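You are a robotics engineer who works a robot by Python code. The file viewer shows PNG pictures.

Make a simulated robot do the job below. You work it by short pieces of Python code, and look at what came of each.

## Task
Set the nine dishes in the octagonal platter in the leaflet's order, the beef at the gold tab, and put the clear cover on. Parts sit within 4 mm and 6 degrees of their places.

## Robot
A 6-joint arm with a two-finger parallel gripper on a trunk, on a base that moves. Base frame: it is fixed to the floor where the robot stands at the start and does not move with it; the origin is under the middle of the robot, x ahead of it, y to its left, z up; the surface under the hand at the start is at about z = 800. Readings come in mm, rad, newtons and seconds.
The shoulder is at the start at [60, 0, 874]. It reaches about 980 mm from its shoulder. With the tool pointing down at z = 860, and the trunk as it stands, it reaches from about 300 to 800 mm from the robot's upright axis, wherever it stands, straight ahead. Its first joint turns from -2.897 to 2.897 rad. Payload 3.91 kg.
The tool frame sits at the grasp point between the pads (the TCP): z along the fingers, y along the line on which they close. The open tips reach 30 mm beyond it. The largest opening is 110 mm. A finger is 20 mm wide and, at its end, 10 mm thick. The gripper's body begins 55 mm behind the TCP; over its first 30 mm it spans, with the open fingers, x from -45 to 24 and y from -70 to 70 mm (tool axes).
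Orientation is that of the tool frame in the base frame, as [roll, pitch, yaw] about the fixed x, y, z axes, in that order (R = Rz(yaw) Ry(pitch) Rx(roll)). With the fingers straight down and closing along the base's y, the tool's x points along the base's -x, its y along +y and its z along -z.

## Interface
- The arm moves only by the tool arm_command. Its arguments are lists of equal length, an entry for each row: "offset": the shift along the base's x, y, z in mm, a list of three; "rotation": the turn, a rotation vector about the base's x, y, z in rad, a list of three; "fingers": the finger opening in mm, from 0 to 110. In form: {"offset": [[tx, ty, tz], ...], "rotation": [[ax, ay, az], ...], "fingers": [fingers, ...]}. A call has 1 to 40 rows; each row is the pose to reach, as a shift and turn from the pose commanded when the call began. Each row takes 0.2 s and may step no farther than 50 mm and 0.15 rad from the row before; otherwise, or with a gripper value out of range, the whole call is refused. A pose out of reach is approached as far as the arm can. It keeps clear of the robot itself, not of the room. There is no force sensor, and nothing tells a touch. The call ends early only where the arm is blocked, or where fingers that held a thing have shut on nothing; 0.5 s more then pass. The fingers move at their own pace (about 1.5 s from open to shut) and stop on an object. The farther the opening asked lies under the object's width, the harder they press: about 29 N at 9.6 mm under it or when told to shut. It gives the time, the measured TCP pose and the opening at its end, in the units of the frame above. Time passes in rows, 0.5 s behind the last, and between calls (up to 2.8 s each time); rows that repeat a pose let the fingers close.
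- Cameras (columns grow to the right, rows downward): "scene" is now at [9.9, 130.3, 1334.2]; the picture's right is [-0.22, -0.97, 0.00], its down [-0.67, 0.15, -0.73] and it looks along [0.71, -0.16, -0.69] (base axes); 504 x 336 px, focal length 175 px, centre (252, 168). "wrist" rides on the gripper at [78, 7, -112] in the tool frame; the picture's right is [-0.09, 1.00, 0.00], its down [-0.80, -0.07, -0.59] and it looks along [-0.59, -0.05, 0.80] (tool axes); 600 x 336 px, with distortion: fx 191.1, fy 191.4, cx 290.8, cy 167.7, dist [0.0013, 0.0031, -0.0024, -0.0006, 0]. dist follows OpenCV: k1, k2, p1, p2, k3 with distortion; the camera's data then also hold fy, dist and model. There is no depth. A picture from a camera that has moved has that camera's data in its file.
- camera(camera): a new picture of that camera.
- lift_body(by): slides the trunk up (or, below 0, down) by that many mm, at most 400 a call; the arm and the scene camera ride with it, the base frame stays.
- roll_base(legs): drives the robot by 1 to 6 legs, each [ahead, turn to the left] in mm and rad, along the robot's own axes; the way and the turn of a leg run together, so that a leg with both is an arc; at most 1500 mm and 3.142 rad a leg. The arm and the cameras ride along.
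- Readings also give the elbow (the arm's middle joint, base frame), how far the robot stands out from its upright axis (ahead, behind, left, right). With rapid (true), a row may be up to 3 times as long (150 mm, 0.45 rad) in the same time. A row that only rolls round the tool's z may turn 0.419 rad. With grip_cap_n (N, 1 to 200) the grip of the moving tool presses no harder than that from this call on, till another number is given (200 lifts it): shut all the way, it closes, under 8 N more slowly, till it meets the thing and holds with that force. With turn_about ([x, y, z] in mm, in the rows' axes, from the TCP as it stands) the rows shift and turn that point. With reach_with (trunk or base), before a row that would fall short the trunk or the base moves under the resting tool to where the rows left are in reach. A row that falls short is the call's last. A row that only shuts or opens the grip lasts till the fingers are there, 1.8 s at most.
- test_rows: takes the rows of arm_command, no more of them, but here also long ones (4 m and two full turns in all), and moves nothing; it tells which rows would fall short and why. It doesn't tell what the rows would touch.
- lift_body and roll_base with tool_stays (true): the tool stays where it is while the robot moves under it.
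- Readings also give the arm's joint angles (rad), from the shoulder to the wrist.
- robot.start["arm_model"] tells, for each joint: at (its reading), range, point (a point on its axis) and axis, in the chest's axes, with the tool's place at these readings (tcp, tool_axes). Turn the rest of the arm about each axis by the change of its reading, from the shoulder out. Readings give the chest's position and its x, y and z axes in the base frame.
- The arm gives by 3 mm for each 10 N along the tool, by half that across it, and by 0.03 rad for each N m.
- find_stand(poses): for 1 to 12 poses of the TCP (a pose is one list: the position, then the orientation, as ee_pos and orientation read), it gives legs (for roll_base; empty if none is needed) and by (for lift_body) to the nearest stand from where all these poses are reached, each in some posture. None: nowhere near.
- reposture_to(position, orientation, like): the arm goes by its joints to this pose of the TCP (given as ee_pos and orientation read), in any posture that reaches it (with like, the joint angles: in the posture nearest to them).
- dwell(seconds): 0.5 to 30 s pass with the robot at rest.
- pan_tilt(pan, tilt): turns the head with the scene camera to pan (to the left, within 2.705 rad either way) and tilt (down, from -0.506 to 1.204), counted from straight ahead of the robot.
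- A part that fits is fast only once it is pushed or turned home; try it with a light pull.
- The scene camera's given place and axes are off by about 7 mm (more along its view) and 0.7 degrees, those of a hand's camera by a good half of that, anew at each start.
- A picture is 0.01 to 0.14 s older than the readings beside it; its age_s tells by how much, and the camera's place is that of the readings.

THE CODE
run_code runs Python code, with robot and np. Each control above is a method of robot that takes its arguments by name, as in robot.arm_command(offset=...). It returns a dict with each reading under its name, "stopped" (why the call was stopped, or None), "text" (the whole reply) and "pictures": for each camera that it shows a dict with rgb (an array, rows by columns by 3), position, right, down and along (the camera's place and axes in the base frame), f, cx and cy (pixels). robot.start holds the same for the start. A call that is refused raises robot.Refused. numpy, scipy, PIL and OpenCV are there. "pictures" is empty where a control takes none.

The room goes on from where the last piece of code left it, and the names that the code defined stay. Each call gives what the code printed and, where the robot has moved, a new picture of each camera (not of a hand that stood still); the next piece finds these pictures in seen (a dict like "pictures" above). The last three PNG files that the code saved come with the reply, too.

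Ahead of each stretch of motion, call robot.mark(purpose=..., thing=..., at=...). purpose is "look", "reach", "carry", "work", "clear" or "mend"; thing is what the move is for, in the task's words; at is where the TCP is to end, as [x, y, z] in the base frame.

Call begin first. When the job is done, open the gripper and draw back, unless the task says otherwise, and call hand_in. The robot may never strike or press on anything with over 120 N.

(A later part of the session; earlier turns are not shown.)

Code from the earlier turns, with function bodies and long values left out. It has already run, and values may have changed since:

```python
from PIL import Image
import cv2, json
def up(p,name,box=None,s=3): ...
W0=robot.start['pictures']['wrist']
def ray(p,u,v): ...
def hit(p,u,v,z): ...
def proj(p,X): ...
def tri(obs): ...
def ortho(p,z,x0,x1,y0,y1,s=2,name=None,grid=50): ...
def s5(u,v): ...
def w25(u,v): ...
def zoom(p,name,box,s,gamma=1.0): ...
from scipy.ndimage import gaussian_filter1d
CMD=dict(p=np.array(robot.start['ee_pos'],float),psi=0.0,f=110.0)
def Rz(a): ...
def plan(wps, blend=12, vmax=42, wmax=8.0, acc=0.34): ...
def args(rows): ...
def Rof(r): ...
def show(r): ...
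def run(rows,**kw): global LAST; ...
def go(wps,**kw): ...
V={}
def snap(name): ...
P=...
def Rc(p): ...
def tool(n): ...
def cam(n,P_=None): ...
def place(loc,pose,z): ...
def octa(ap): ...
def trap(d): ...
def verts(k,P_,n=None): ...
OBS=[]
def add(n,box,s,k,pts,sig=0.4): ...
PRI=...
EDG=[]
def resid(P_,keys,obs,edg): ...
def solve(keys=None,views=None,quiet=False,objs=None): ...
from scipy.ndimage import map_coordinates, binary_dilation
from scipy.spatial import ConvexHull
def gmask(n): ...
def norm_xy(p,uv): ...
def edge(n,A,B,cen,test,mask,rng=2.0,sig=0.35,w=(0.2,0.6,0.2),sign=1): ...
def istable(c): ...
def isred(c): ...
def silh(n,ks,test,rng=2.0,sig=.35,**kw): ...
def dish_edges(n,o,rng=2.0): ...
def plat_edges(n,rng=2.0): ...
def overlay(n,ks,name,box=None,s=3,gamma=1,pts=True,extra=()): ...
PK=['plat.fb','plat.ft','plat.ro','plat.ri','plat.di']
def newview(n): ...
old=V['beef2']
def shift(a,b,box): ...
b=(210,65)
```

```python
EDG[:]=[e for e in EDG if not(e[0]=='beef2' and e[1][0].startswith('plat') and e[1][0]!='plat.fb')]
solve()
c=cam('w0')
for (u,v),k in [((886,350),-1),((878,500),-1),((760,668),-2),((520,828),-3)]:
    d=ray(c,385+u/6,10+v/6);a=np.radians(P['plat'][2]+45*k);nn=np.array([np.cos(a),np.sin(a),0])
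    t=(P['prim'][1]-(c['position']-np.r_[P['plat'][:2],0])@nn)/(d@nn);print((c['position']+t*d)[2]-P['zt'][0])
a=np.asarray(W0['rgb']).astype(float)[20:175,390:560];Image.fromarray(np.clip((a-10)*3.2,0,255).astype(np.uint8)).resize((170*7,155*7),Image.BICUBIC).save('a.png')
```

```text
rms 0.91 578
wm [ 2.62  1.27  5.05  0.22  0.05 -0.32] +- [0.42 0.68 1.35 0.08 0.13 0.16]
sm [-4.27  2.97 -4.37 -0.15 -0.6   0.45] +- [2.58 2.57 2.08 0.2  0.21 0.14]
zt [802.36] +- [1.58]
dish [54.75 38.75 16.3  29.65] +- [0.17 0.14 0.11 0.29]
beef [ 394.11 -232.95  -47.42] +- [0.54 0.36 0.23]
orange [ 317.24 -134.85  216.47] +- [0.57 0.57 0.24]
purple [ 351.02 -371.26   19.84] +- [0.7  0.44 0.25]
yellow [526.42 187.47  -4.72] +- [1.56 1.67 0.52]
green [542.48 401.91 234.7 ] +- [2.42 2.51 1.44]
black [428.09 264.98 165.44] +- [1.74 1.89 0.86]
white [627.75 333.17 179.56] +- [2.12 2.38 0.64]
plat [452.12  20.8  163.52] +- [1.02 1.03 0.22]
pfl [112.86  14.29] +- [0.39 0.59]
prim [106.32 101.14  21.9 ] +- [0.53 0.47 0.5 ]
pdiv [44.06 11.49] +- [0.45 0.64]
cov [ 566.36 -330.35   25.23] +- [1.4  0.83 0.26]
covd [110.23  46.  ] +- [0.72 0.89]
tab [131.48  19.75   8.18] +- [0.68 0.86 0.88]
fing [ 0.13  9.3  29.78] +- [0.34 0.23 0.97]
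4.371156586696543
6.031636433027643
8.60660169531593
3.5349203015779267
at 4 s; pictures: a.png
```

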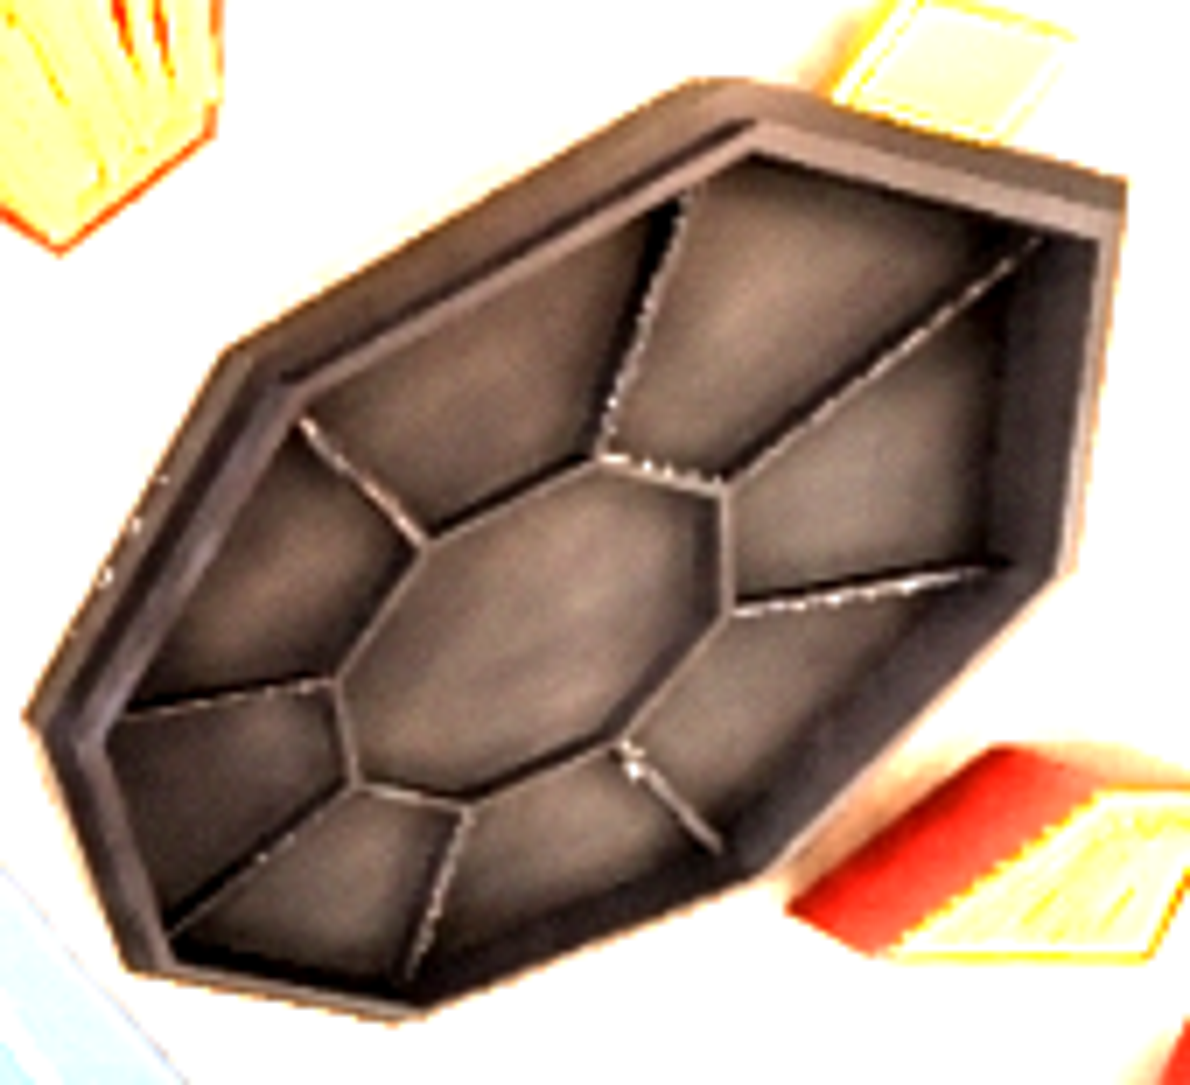

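```python
def grip(p=None,f=44,cap=22):
    rows=[]
    if p is not None: rows.append(np.r_[p,CMD['psi'],CMD['f']-6])
    rows.append(np.r_[CMD['p'] if p is None else p,CMD['psi'],f])
    return run(np.array(rows),grip_cap_n=cap)
robot.mark(purpose='reach',thing='beef dish',at=[393.4,-233,850.5])
r=grip([393.4,-233,850.5]);newview('beef3')
RS=72.4
def slot(k):
    a=P['plat'][2]+45*k;return np.r_[P['plat'][:2]+RS*np.array([np.cos(np.radians(a)),np.sin(np.radians(a))]),a]
s=slot(0);print(s)
if 50<r['finger_gap']<57:
    rows=plan([([393.4,-233,895],42.5,44,25),([s[0],s[1],898],s[2]-270,44),([s[0],s[1],882],s[2]-270,44,20)])
    print(robot.test_rows(**args(rows))['text'])
    robot.mark(purpose='carry',thing='beef dish',at=[s[0],s[1],856])
    run(rows);newview('beef4')
    overlay('beef4',PK,'a.png',(100,0,500,220),4,.7)
overlay('beef3',['beef.t','beef.b'],'b.png',(210,65,370,205),7)
```

```text
t 4.7 ee [394.4, -233.3, 851.4] err [ 1.  -0.3  0.9] roterr [ 0.04 -0.35 -0.18] gap 55.1 stop None 
  q [0.611, 0.152, 0.0, 2.11, 0.007, 0.878, -1.353] chest [-0.2, -0.1, 873.4] base [3.3, -0.5, -0.005]
[382.69  41.34 163.52]
every row is in reach
t 10.0 ee [382.9, 43.6, 881.7] err [ 0.21  2.26 -0.3 ] roterr [ 0.18 -0.21 -0.01] gap 55.1 stop None 
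  q [-0.131, -0.086, 0.0, 2.286, 0.003, 0.939, 1.988] chest [-0.1, -0.1, 873.4] base [3.3, -0.5, -0.005]
at 10 s; pictures: scene, wrist, a.png, b.png
```

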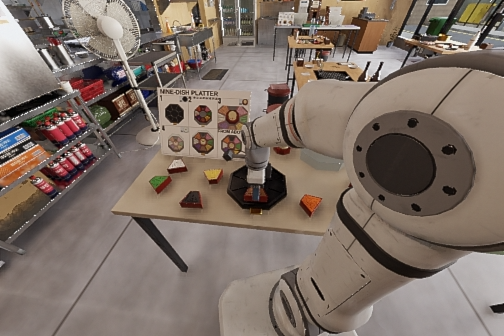

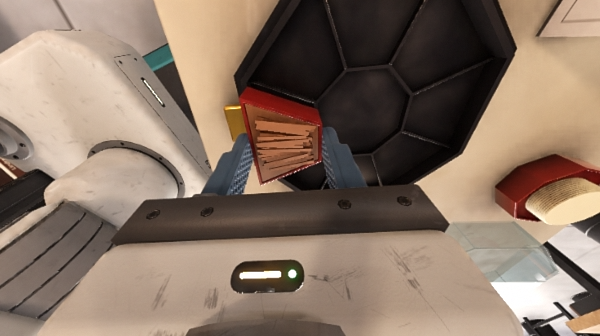

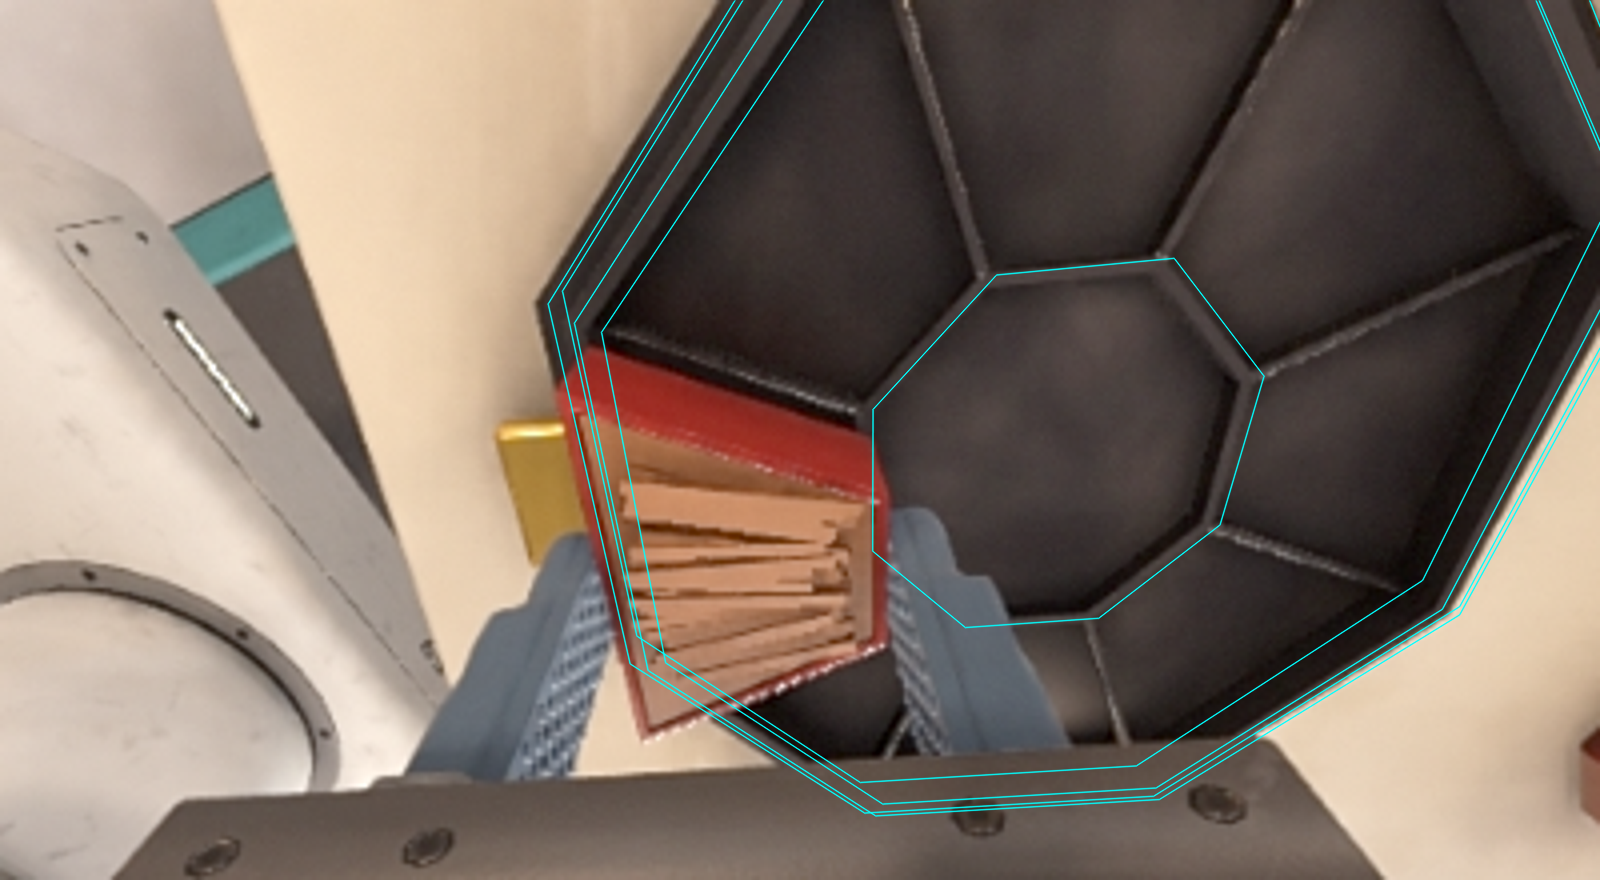

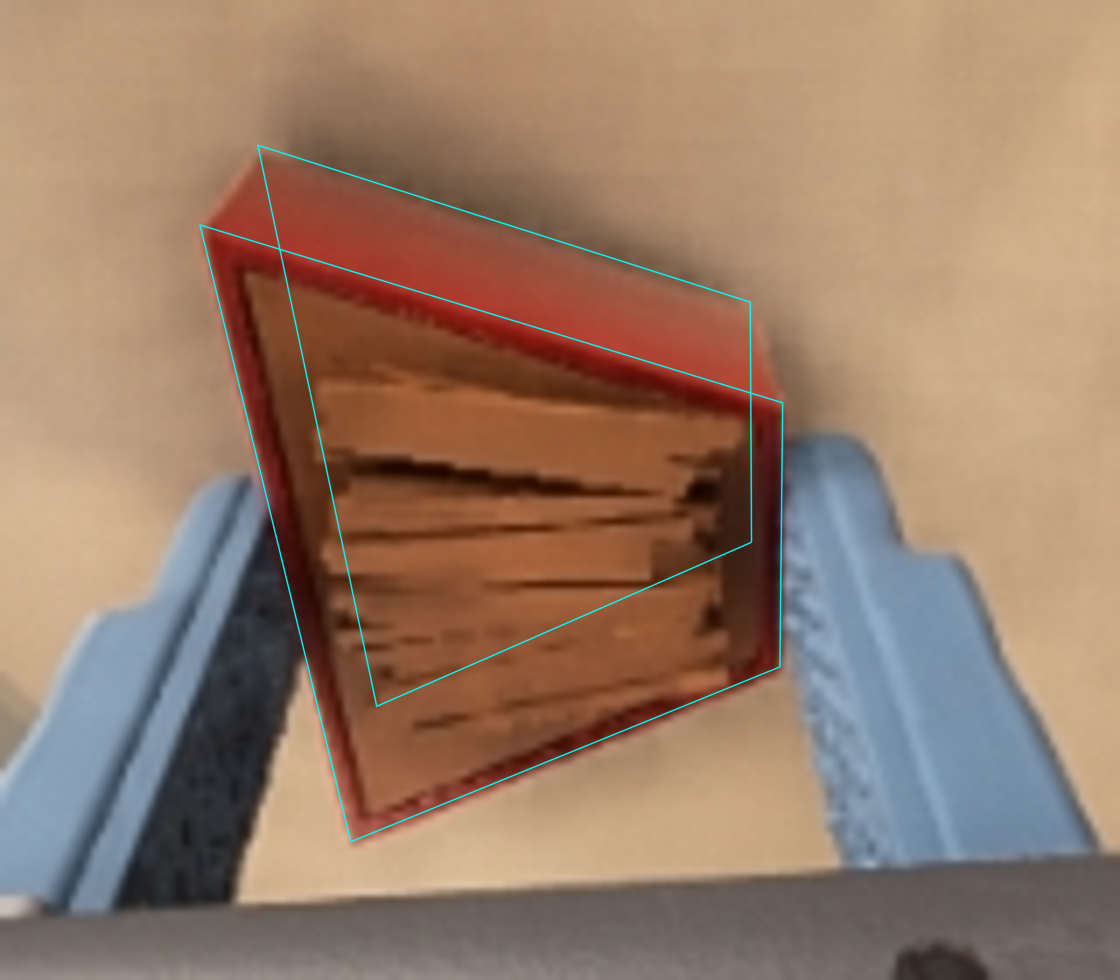

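```python
_verts=verts
def verts(k,P_,n=None):
    o,l=k.split('.')
    if o.startswith('h_'):
        q=P_[o];return place(trap(P_['dish']),q[:3],P_['zt'][0]+q[3]+(P_['dish'][3] if l=='t' else 0))
    return _verts(k,P_,n)
b=(100,0)
add('beef4',b,4,'plat.di',[(984,275),(1161,259),(1252,378),(1208,527),(1088,620),(864,410)],.5)
add('beef4',b,4,'plat.ft',[(535,303)],.7)
PRI['dish']=(np.array([55,39,16,30.]),np.array([.3,5,5,5]))
solve(quiet=True)
P['h_beef3']=np.r_[P['beef'],0];PRI['h_beef3']=(P['h_beef3'].copy(),np.array([5,5,5,.2]))
def yawof(R): return np.degrees(np.arctan2(R[1,1],R[0,1]))
def carry_pose(q,n0,n1):
    t0,R0_=tool(n0);t1,R1=tool(n1);X=np.r_[q[:2],P['zt'][0]+q[3]+20];Y=t1+R1@R0_.T@(X-t0)
    return np.r_[Y[:2],q[2]+yawof(R1)-yawof(R0_),Y[2]-P['zt'][0]-20]
for it in range(2):
    dish_edges('beef3','h_beef3');dish_edges('beef3','orange');plat_edges('beef4');solve(quiet=it==0)
P['h_beef4']=carry_pose(P['h_beef3'],'beef3','beef4');print(P['h_beef4'],slot(0),tool('beef4')[0],tool('beef3')[0],{k:P[k] for k in P if k.startswith('v_')})
overlay('beef4',PK+['h_beef4.t','h_beef4.b'],'a.png',(215,0,530,200),5,.6)
zoom(V['beef4'],'b.png',(215,0,530,200),5,.5);zoom(V['beef4'],'c.png',(430,130,600,300),6,1);
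```

```text
rms 0.9 604
rms 0.9 651
rms 0.9 652
wm [ 2.34  1.09  4.9   0.21  0.29 -0.68] +- [0.38 0.66 1.1  0.07 0.08 0.11]
sm [-2.42  3.87 -7.4  -0.21 -0.86  0.16] +- [2.27 2.63 1.67 0.2  0.18 0.11]
zt [801.99] +- [1.18]
dish [54.84 38.85 16.34 29.73] +- [0.12 0.11 0.09 0.21]
beef [ 394.04 -232.67  -46.99] +- [0.32 0.22 0.18]
orange [ 316.29 -134.94  216.91] +- [0.3  0.31 0.17]
purple [ 351.86 -371.52   20.27] +- [0.56 0.4  0.2 ]
yellow [523.53 189.66  -4.28] +- [0.82 0.82 0.49]
green [538.1  404.75 235.08] +- [1.63 1.38 1.43]
black [424.49 266.79 165.8 ] +- [1.05 1.01 0.85]
white [624.03 336.49 179.98] +- [1.18 1.19 0.62]
plat [450.4   22.17 163.96] +- [0.43 0.36 0.15]
pfl [113.24  14.05] +- [0.24 0.45]
prim [106.4  101.36  21.97] +- [0.42 0.39 0.47]
pdiv [44.03 11.73] +- [0.2  0.48]
cov [ 567.34 -329.01   25.65] +- [1.17 0.65 0.22]
covd [110.45  46.11] +- [0.68 0.88]
tab [131.84  19.8    8.06] +- [0.61 0.87 0.88]
fing [ 0.15  9.32 29.77] +- [0.28 0.22 0.97]
h_beef3 [ 394.42 -232.5   -47.06   -0.28] +- [0.4  0.32 0.23 0.25]
[ 381.55   44.73 -195.83   31.37] [380.82  42.18 163.96] [381.38  43.75 883.79] [ 394.92 -231.91  852.15] {'v_w0': array([-0.21,  0.35, -0.08, -0.04,  0.  ,  0.01]), 'v_beef1': array([-0.3 ,  0.02,  0.03,  0.02, -0.03,  0.07]), 'v_beef2': array([ 0.37,  0.06,  0.07, -0.03,  0.04, -0.03]), 'v_beef3': array([-0.05, -0.4 , -0.11,  0.02, -0.03, -0.08]), 'v_beef4': array([ 0.28, -0.04,  0.11,  0.03,  0.03,  0.  ])}
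at 10 s; pictures: a.png, b.png, c.png
```

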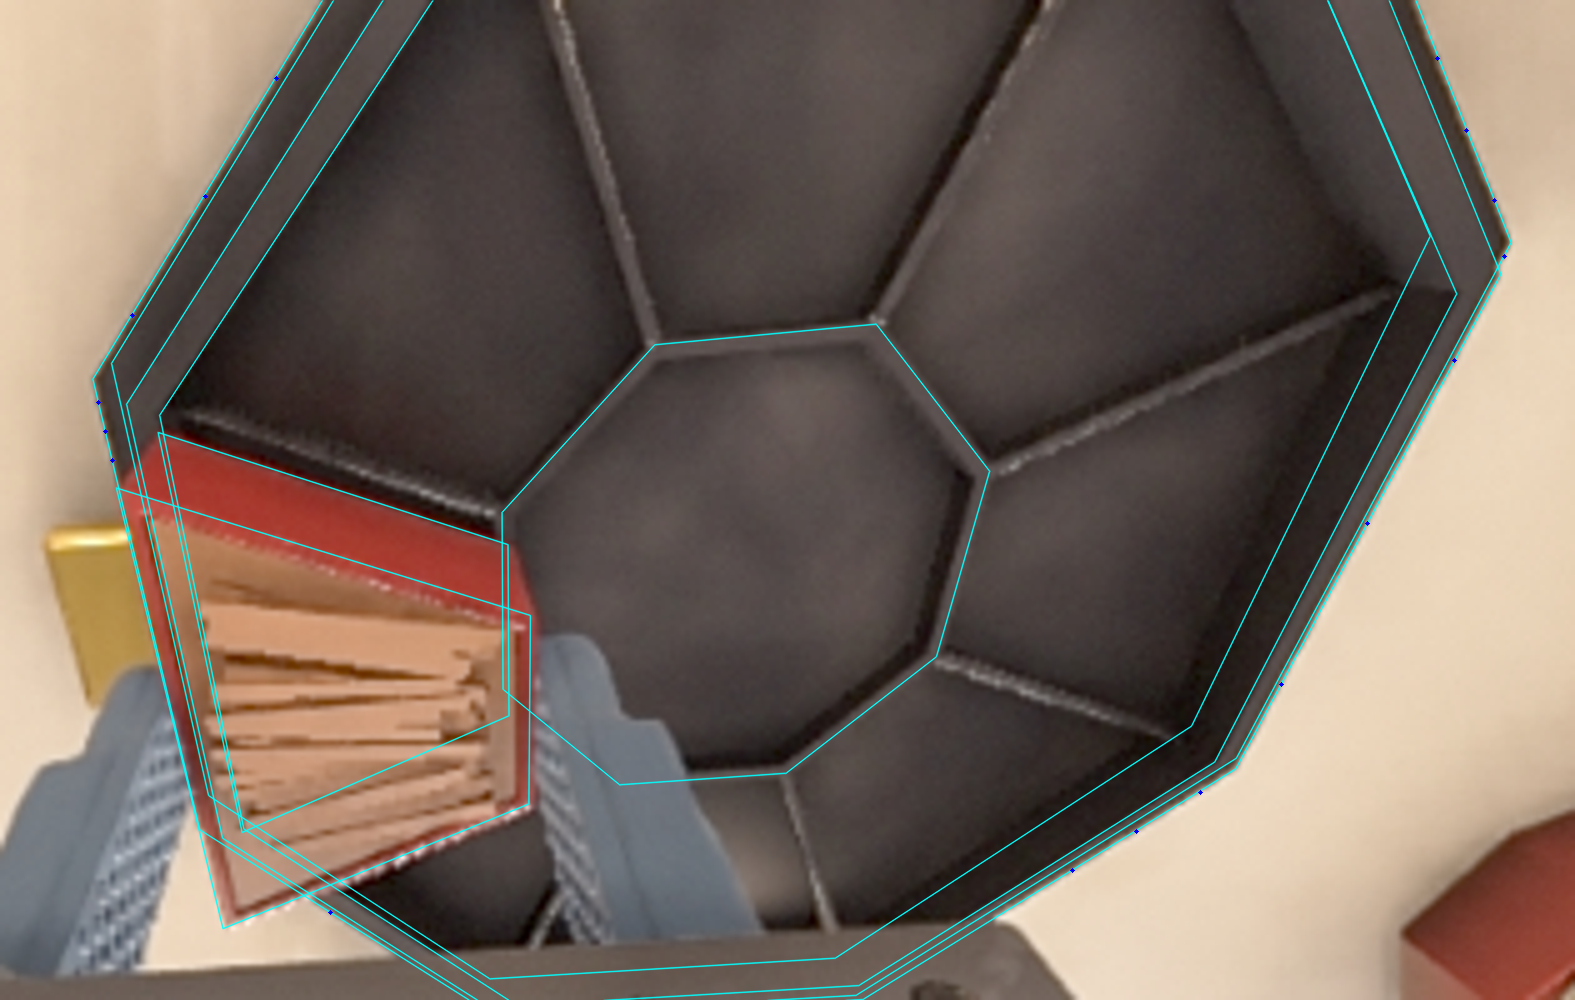

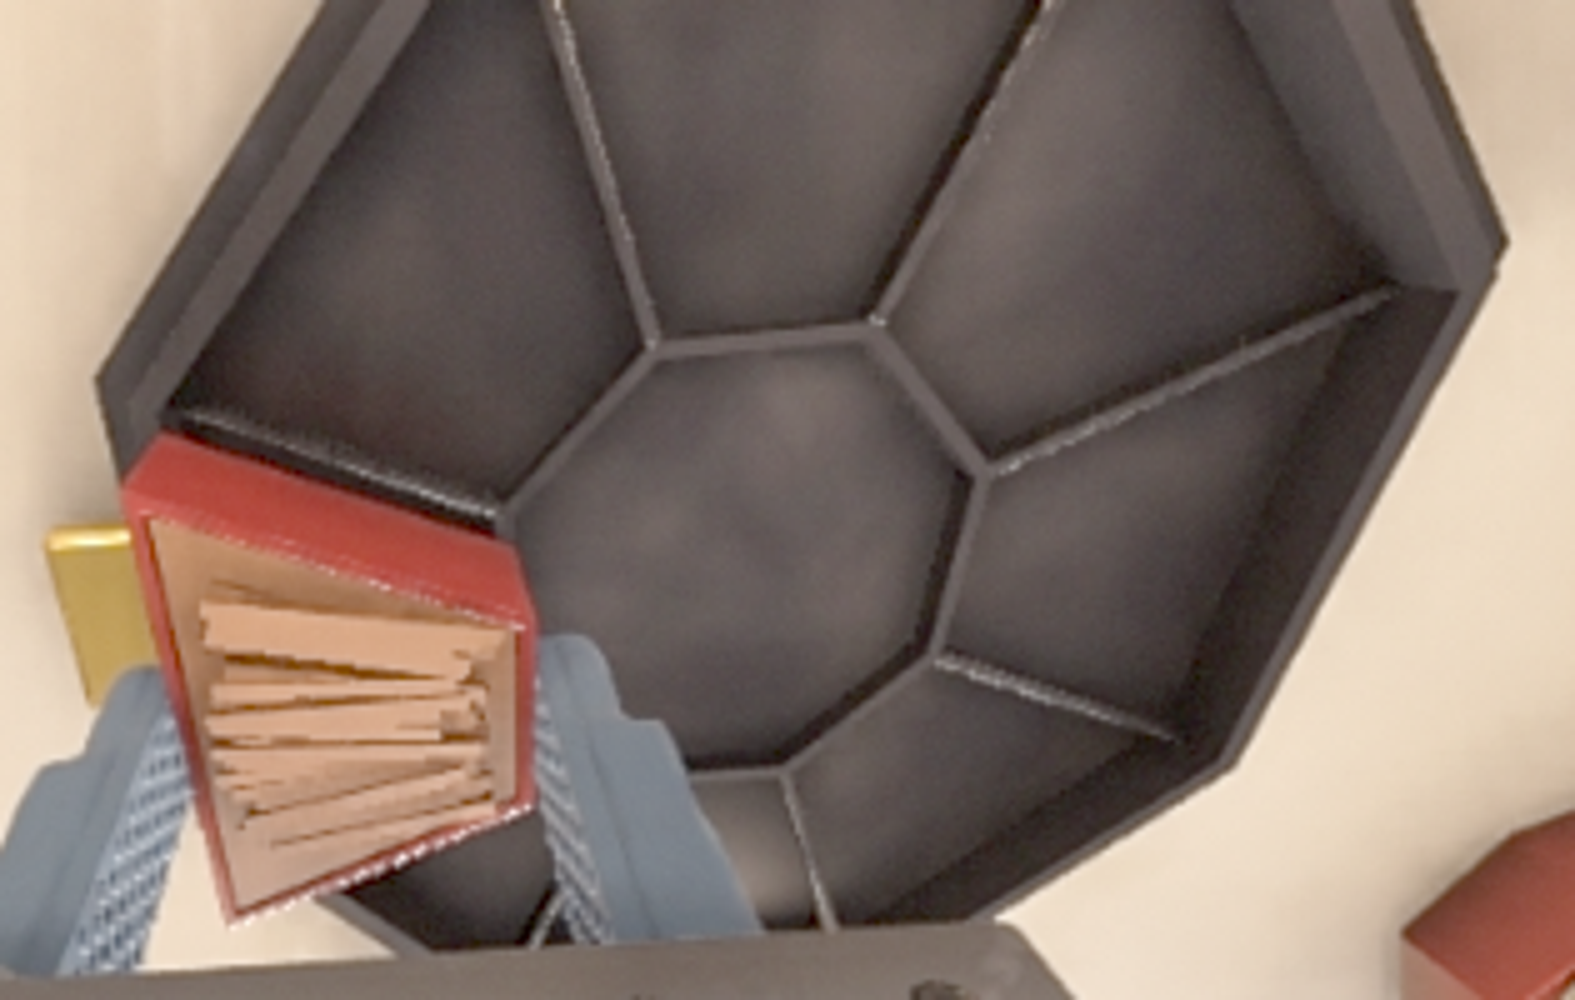

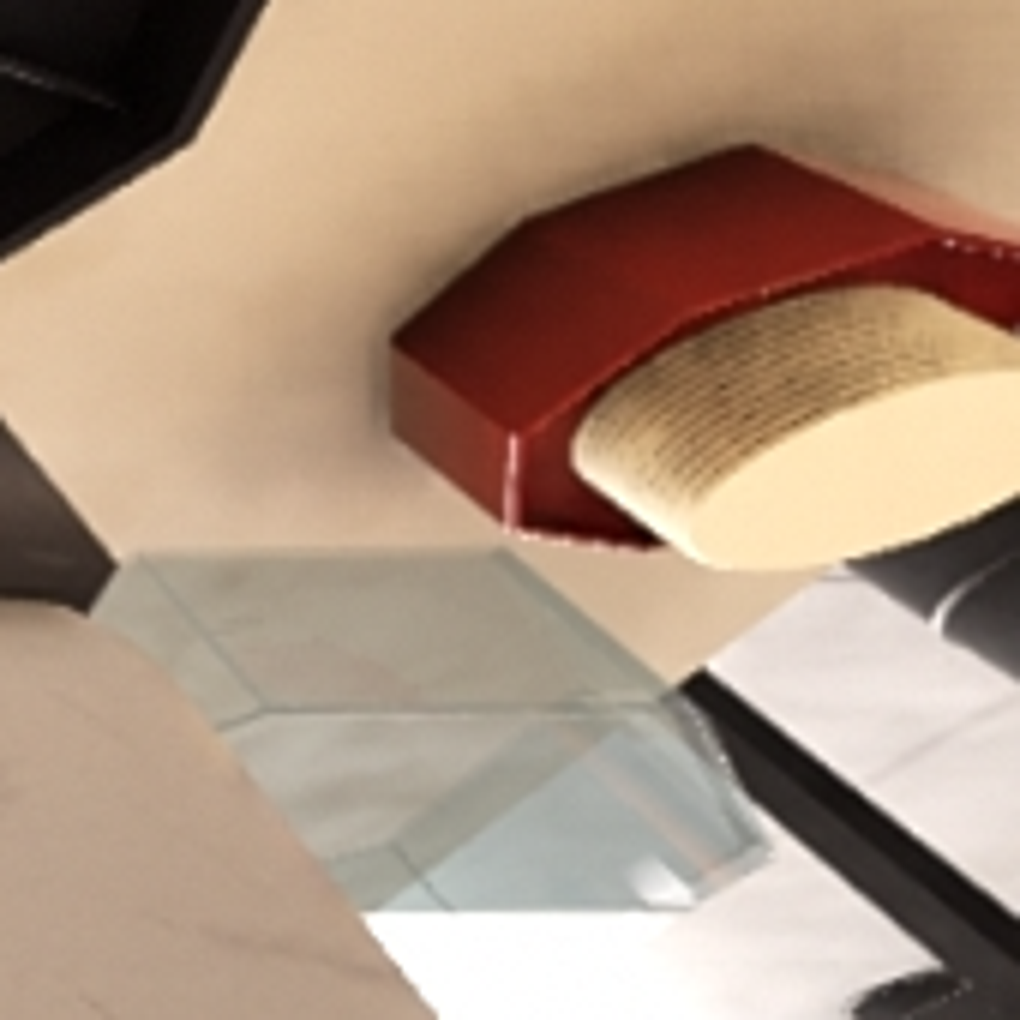

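```python
RS=72.9
add('beef4',(215,0),5,'plat.ri',[(1455,291),(161,416)],.5);add('beef4',(215,0),5,'plat.do',[(1392,291),(1183,740)],.7)
def held_edges(n,o,rng=2.5):
    def test(i,out): return isred(i) and i[0]-i[1]>20 and (istable(out) or (out.max()-out.min()<22 and out.max()<100) or out[2]>out[0])
    ks=[o+'.t',o+'.b']
    silh(n,ks,lambda i,out:test(i,out) and istable(out),rng);keep=[e for e in EDG if e[0]==n and e[1][0] in ks]
    silh(n,ks,lambda i,out:test(i,out) and not istable(out),rng,w=(1,-.5,-.5),sign=-1);EDG.extend(keep)
PRI['h_beef4']=(P['h_beef4'].copy(),np.array([1.5,1.5,.7,.4]))
for it in range(2): held_edges('beef4','h_beef4');solve(quiet=True)
print(P['plat'],P['prim'],P['pdiv'],P['pfl'],P['zt'],P['h_beef4'],slot(0))
overlay('beef4',PK+['h_beef4.t','h_beef4.b'],'a.png',(215,60,375,200),7,.6)
def wrap(a): return (a+180)%360-180
q=P['h_beef4'];s=slot(0);d=s[:2]-q[:2];da=wrap(s[2]-q[2]);print(d,da)
assert np.linalg.norm(d)<4 and abs(da)<1.5
p=CMD['p']+np.r_[d,0]
go([(p+[0,0,-6],CMD['psi']+da,44,12),(p+[0,0,14.5-q[3]],CMD['psi']+da,44,12)])
def refit_held(n,n0):
    o='h_'+n;P[o]=carry_pose(P['h_'+n0],n0,n);PRI[o]=(P[o].copy(),np.array([1.,1.,.6,.4]));print('pred',P[o])
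    for it in range(2): held_edges(n,o);plat_edges(n,2.5);solve([o,'v_'+n],[n],True)
    print('fit',P[o],'view',P['v_'+n])
newview('beef5');refit_held('beef5','beef4');print(slot(0))
overlay('beef5',PK+['h_beef5.t','h_beef5.b'],'b.png',(215,0,560,200),4.5,.6)
```

```text
rms 0.92 681
rms 0.92 681
[450.32  22.18 163.98] [106.42 101.2   21.88] [44.04 11.63] [113.24  13.97] [802.01] [ 381.96   44.47 -196.14   31.66] [380.25  42.31 163.98]
[-1.71 -2.16] 0.11238323480040435
t 11.3 ee [381.8, 39.8, 867.0] err [0.82 0.62 2.16] roterr [ 0.19 -0.15 -0.12] gap 55.1 stop None 
  q [-0.122, -0.063, 0.0, 2.318, 0.003, 0.883, 1.977] chest [-0.1, -0.1, 873.4] base [3.3, -0.5, -0.005]
pred [ 380.81   41.24 -196.18   14.07]
rms 1.28 45
rms 1.36 46
fit [ 380.78   41.65 -195.9    14.79] view [ 0.1   0.   -0.25  0.04  0.05 -0.02]
[380.25  42.31 163.98]
at 11 s; pictures: scene, wrist, a.png, b.png
```

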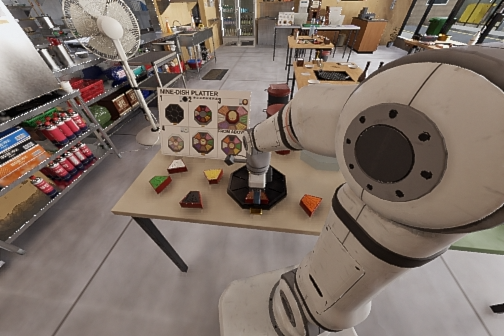

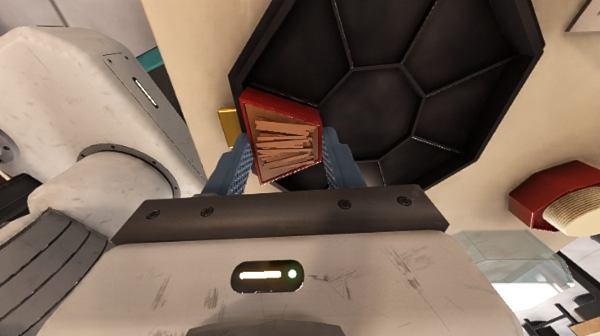

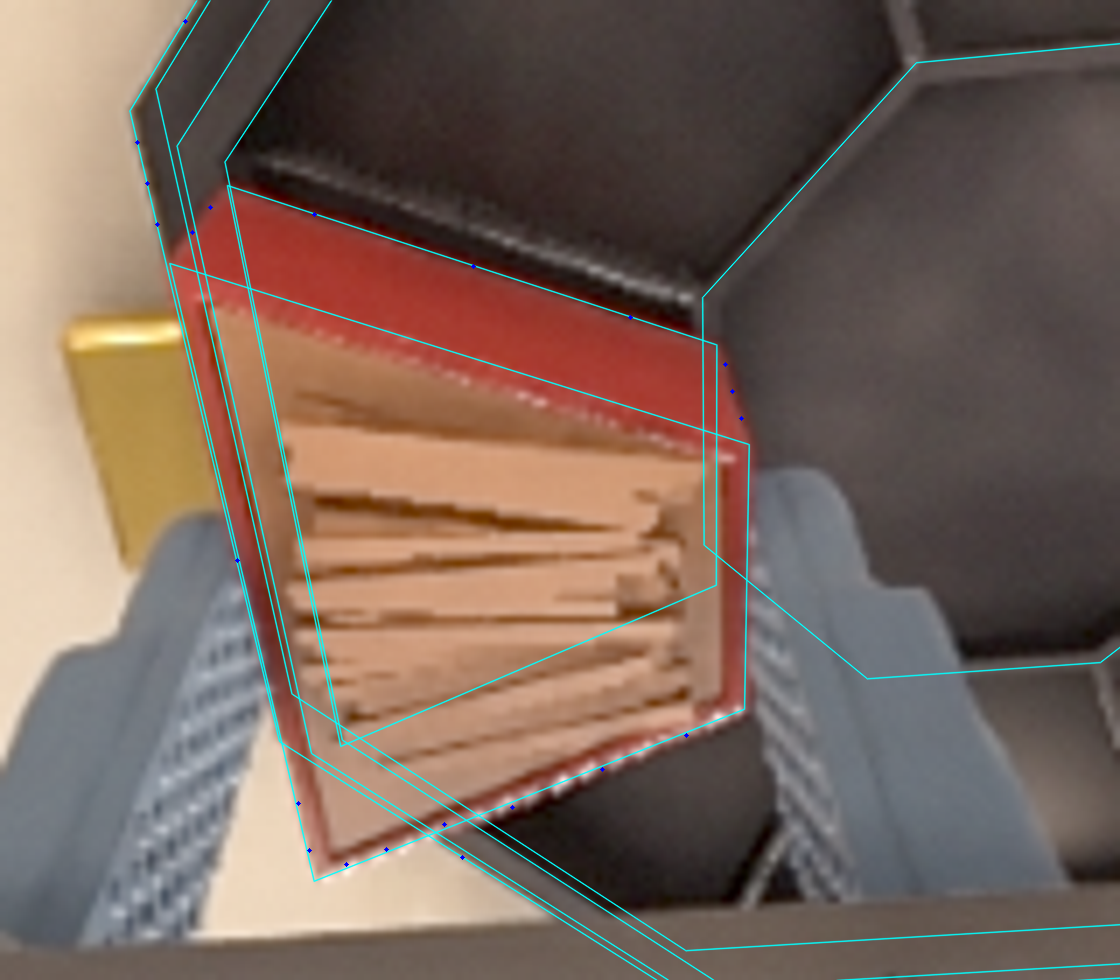

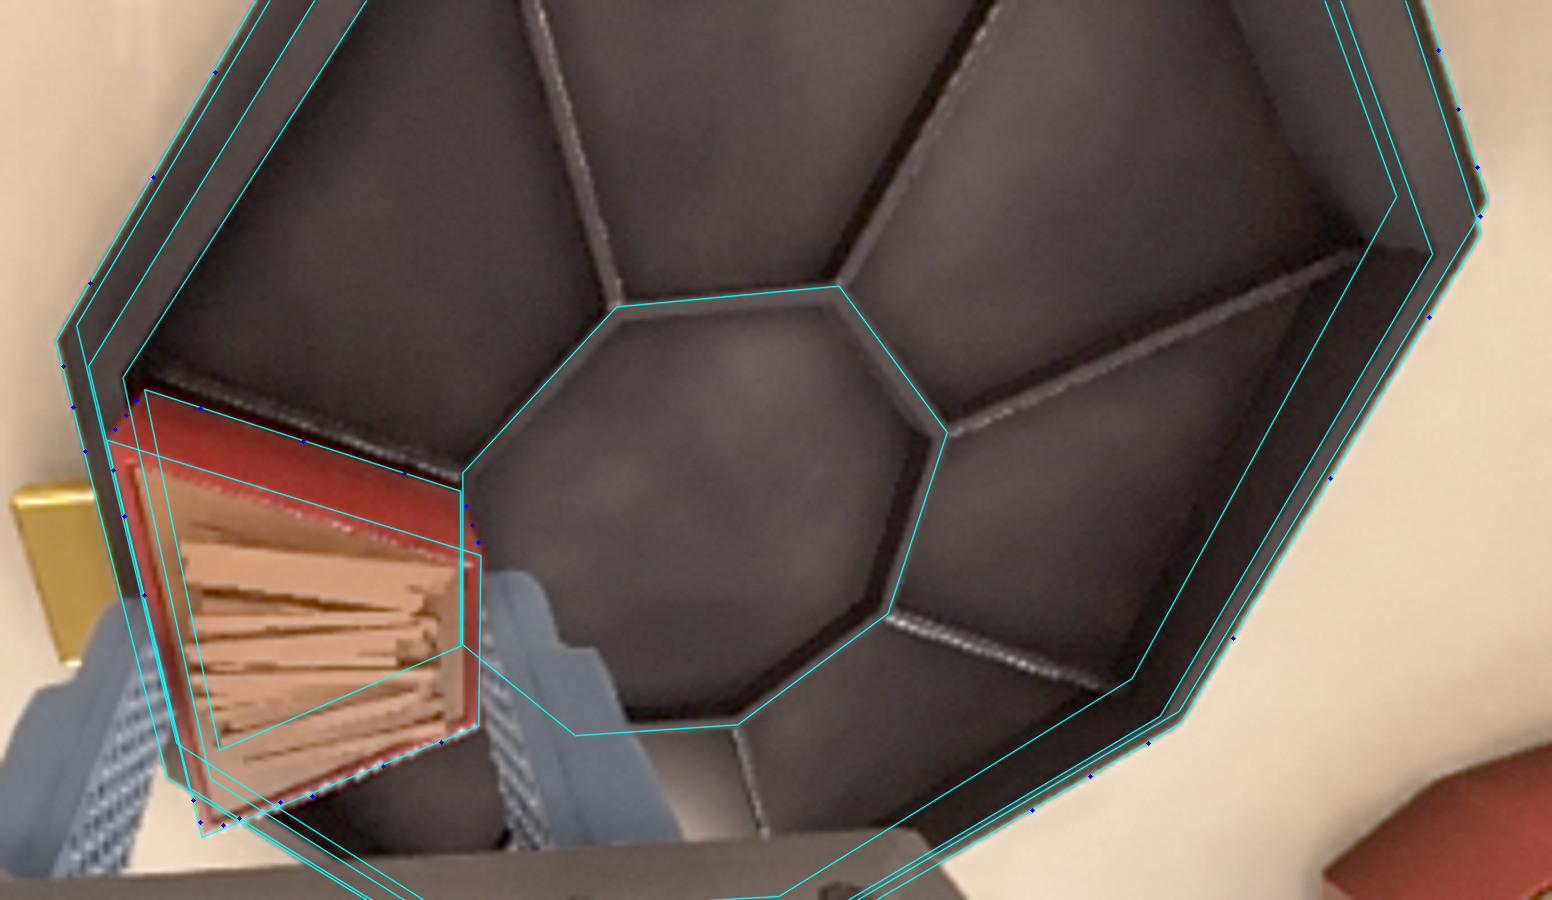

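```python
c=cam('beef4')
for (u,v),k in [((1272,470),4),((1207,625),4),((1040,815),3),((1280,105),5),((1245,30),5)]:
    d=ray(c,215+u/5,v/5);a=np.radians(P['plat'][2]+45*k);nn=np.array([np.cos(a),np.sin(a),0])
    t=(P['prim'][1]-(c['position']-np.r_[P['plat'][:2],0])@nn)/(d@nn);print((c['position']+t*d)[2]-P['zt'][0])
q=P['h_beef5'];d=slot(0)[:2]-q[:2]
p=CMD['p']+np.r_[d,0]
run(np.array([np.r_[p+[0,0,-z],CMD['psi'],44] for z in(2.5,6,8.8)]))
newview('beef6');refit_held('beef6','beef5');print(slot(0),tool('beef6')[0])
overlay('beef6',PK+['h_beef6.t'],'b.png',(205,0,570,200),4.3,.6)
```

```text
4.197116512953357
5.603061912512885
8.411236724253172
5.814697884420298
6.084276002085858
t 12.3 ee [379.6, 42.5, 859.4] err [-0.85  2.66  3.36] roterr [ 0.01 -0.16 -0.06] gap 55.1 stop None 
  q [-0.131, -0.052, 0.0, 2.328, -0.002, 0.866, 1.988] chest [-0.5, -0.1, 873.6] base [3.3, -0.5, -0.005]
pred [ 379.67   44.1  -195.89    8.41]
rms 1.55 44
rms 1.59 44
fit [ 379.34   42.96 -195.98    8.53] view [ 0.3   0.6   0.31  0.01  0.03 -0.03]
[380.25  42.31 163.98] [379.14  43.09 859.82]
at 12 s; pictures: scene, wrist, b.png
```

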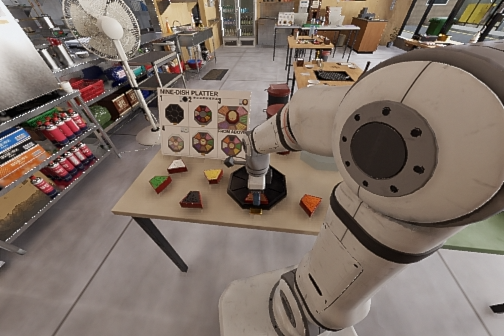

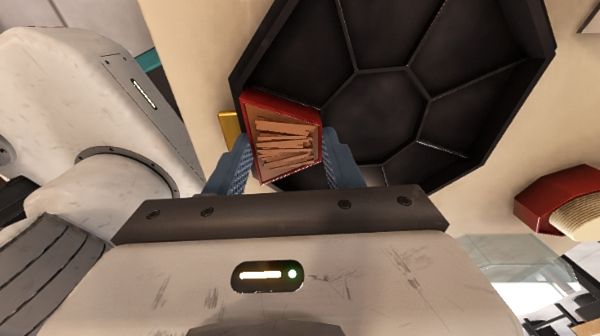

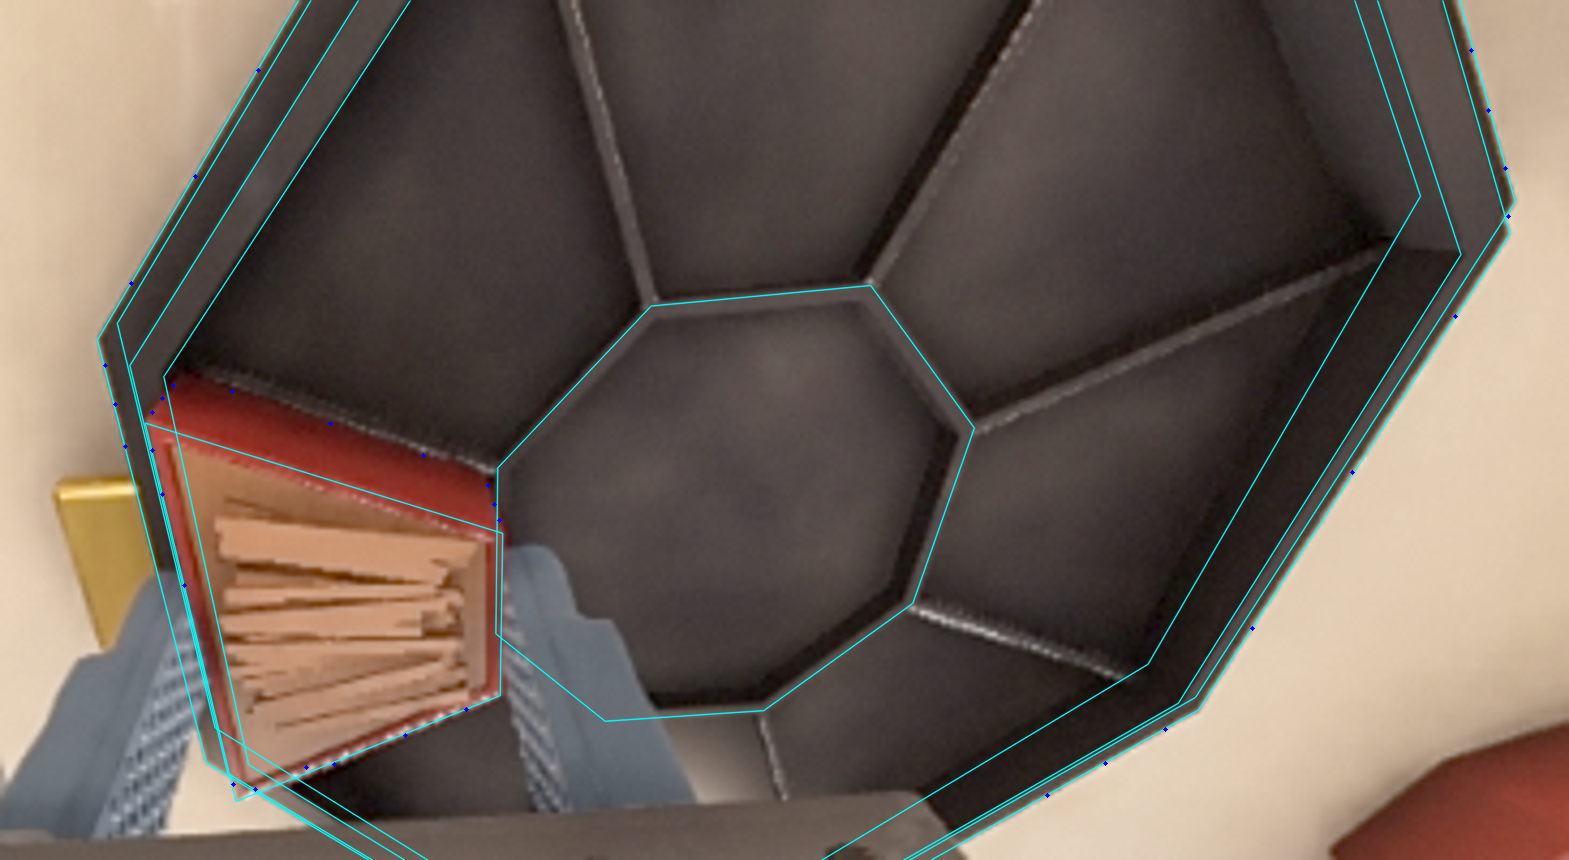

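```python
robot.mark(purpose='clear',thing='beef dish',at=(CMD['p']+[0,0,1.5]).tolist())
run(np.array([np.r_[CMD['p']+[0,0,1.5],CMD['psi'],68]]))
newview('beef7')
def refit_set(n,n0):
    o='h_'+n;P[o]=P['h_'+n0].copy();PRI[o]=(P[o].copy(),np.array([2,2,2,3.]))
    for it in range(2):
        held_edges(n,o);EDG[:]=[e for e in EDG if not(e[0]==n and o+'.b' in(e[1][0],e[2][0]))]
        plat_edges(n,2.5);solve([o,'v_'+n],[n],True)
    print('set',P[o],'view',P['v_'+n])
EDG[:]=[e for e in EDG if not(e[0] in('beef5','beef6') and 'h_'+e[0]+'.b' in(e[1][0],e[2][0]))]
refit_set('beef7','beef6')
overlay('beef7',PK+['h_beef7.t'],'a.png',(205,50,385,200),7,.6)
# pink from its visible corner; leaflet plane
c=cam('w0');z=P['zt'][0]+30
A,B,C=[hit(c,210+u/6,v/6,z) for u,v in[(427,128),(330,0),(680,6)]];print(A,B,C,np.linalg.norm(C-A),np.degrees(np.arctan2(*(C-A)[1::-1])),np.degrees(np.arctan2(*(B-A)[1::-1])))
cs=cam('s_w0')
print('leaflet foot',hit(cs,100+308/5,75+397/5,802),hit(cs,100+738/5,75+435/5,802))
print('leaflet "3"',tri([(cs,150+69.5,80+20.7),(c,600-528/7,336-165/7)]),'"2"',tri([(cs,150+40,80+19.2),(c,600-145/7,336-105/7)]))
zoom(V['s_beef7'],'b.png',(200,130,320,230),10,.7);
```

```text
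t 13.1 ee [379.9, 42.0, 857.6] err [-0.55  2.16  0.06] roterr [ 0.01 -0.16 -0.06] gap 68.2 stop None 
  q [-0.131, -0.051, 0.0, 2.332, -0.002, 0.859, 1.988] chest [-0.1, -0.1, 873.3] base [3.3, -0.5, -0.005]
rms 1.35 37
rms 1.28 37
set [ 379.79   43.31 -195.73    9.41] view [ 0.06  0.35  0.01 -0.02  0.01  0.03]
[ 292.82 -300.94  832.01] [ 269.89 -319.4   832.01] [ 276.44 -244.56  832.01] 58.716096449222476 106.2024487607718 -141.17238741899658
leaflet foot [747.48 429.62 802.  ] [597.64  31.89 802.  ]
leaflet "3" (array([ 763.32,  115.71, 1027.87]), [array([0. , 0.2]), array([0.2, 0.5])]) "2" (array([ 810.66,  241.11, 1027.91]), [array([0. , 0.2]), array([0.4, 0.6])])
at 13 s; pictures: scene, wrist, a.png, b.png
```

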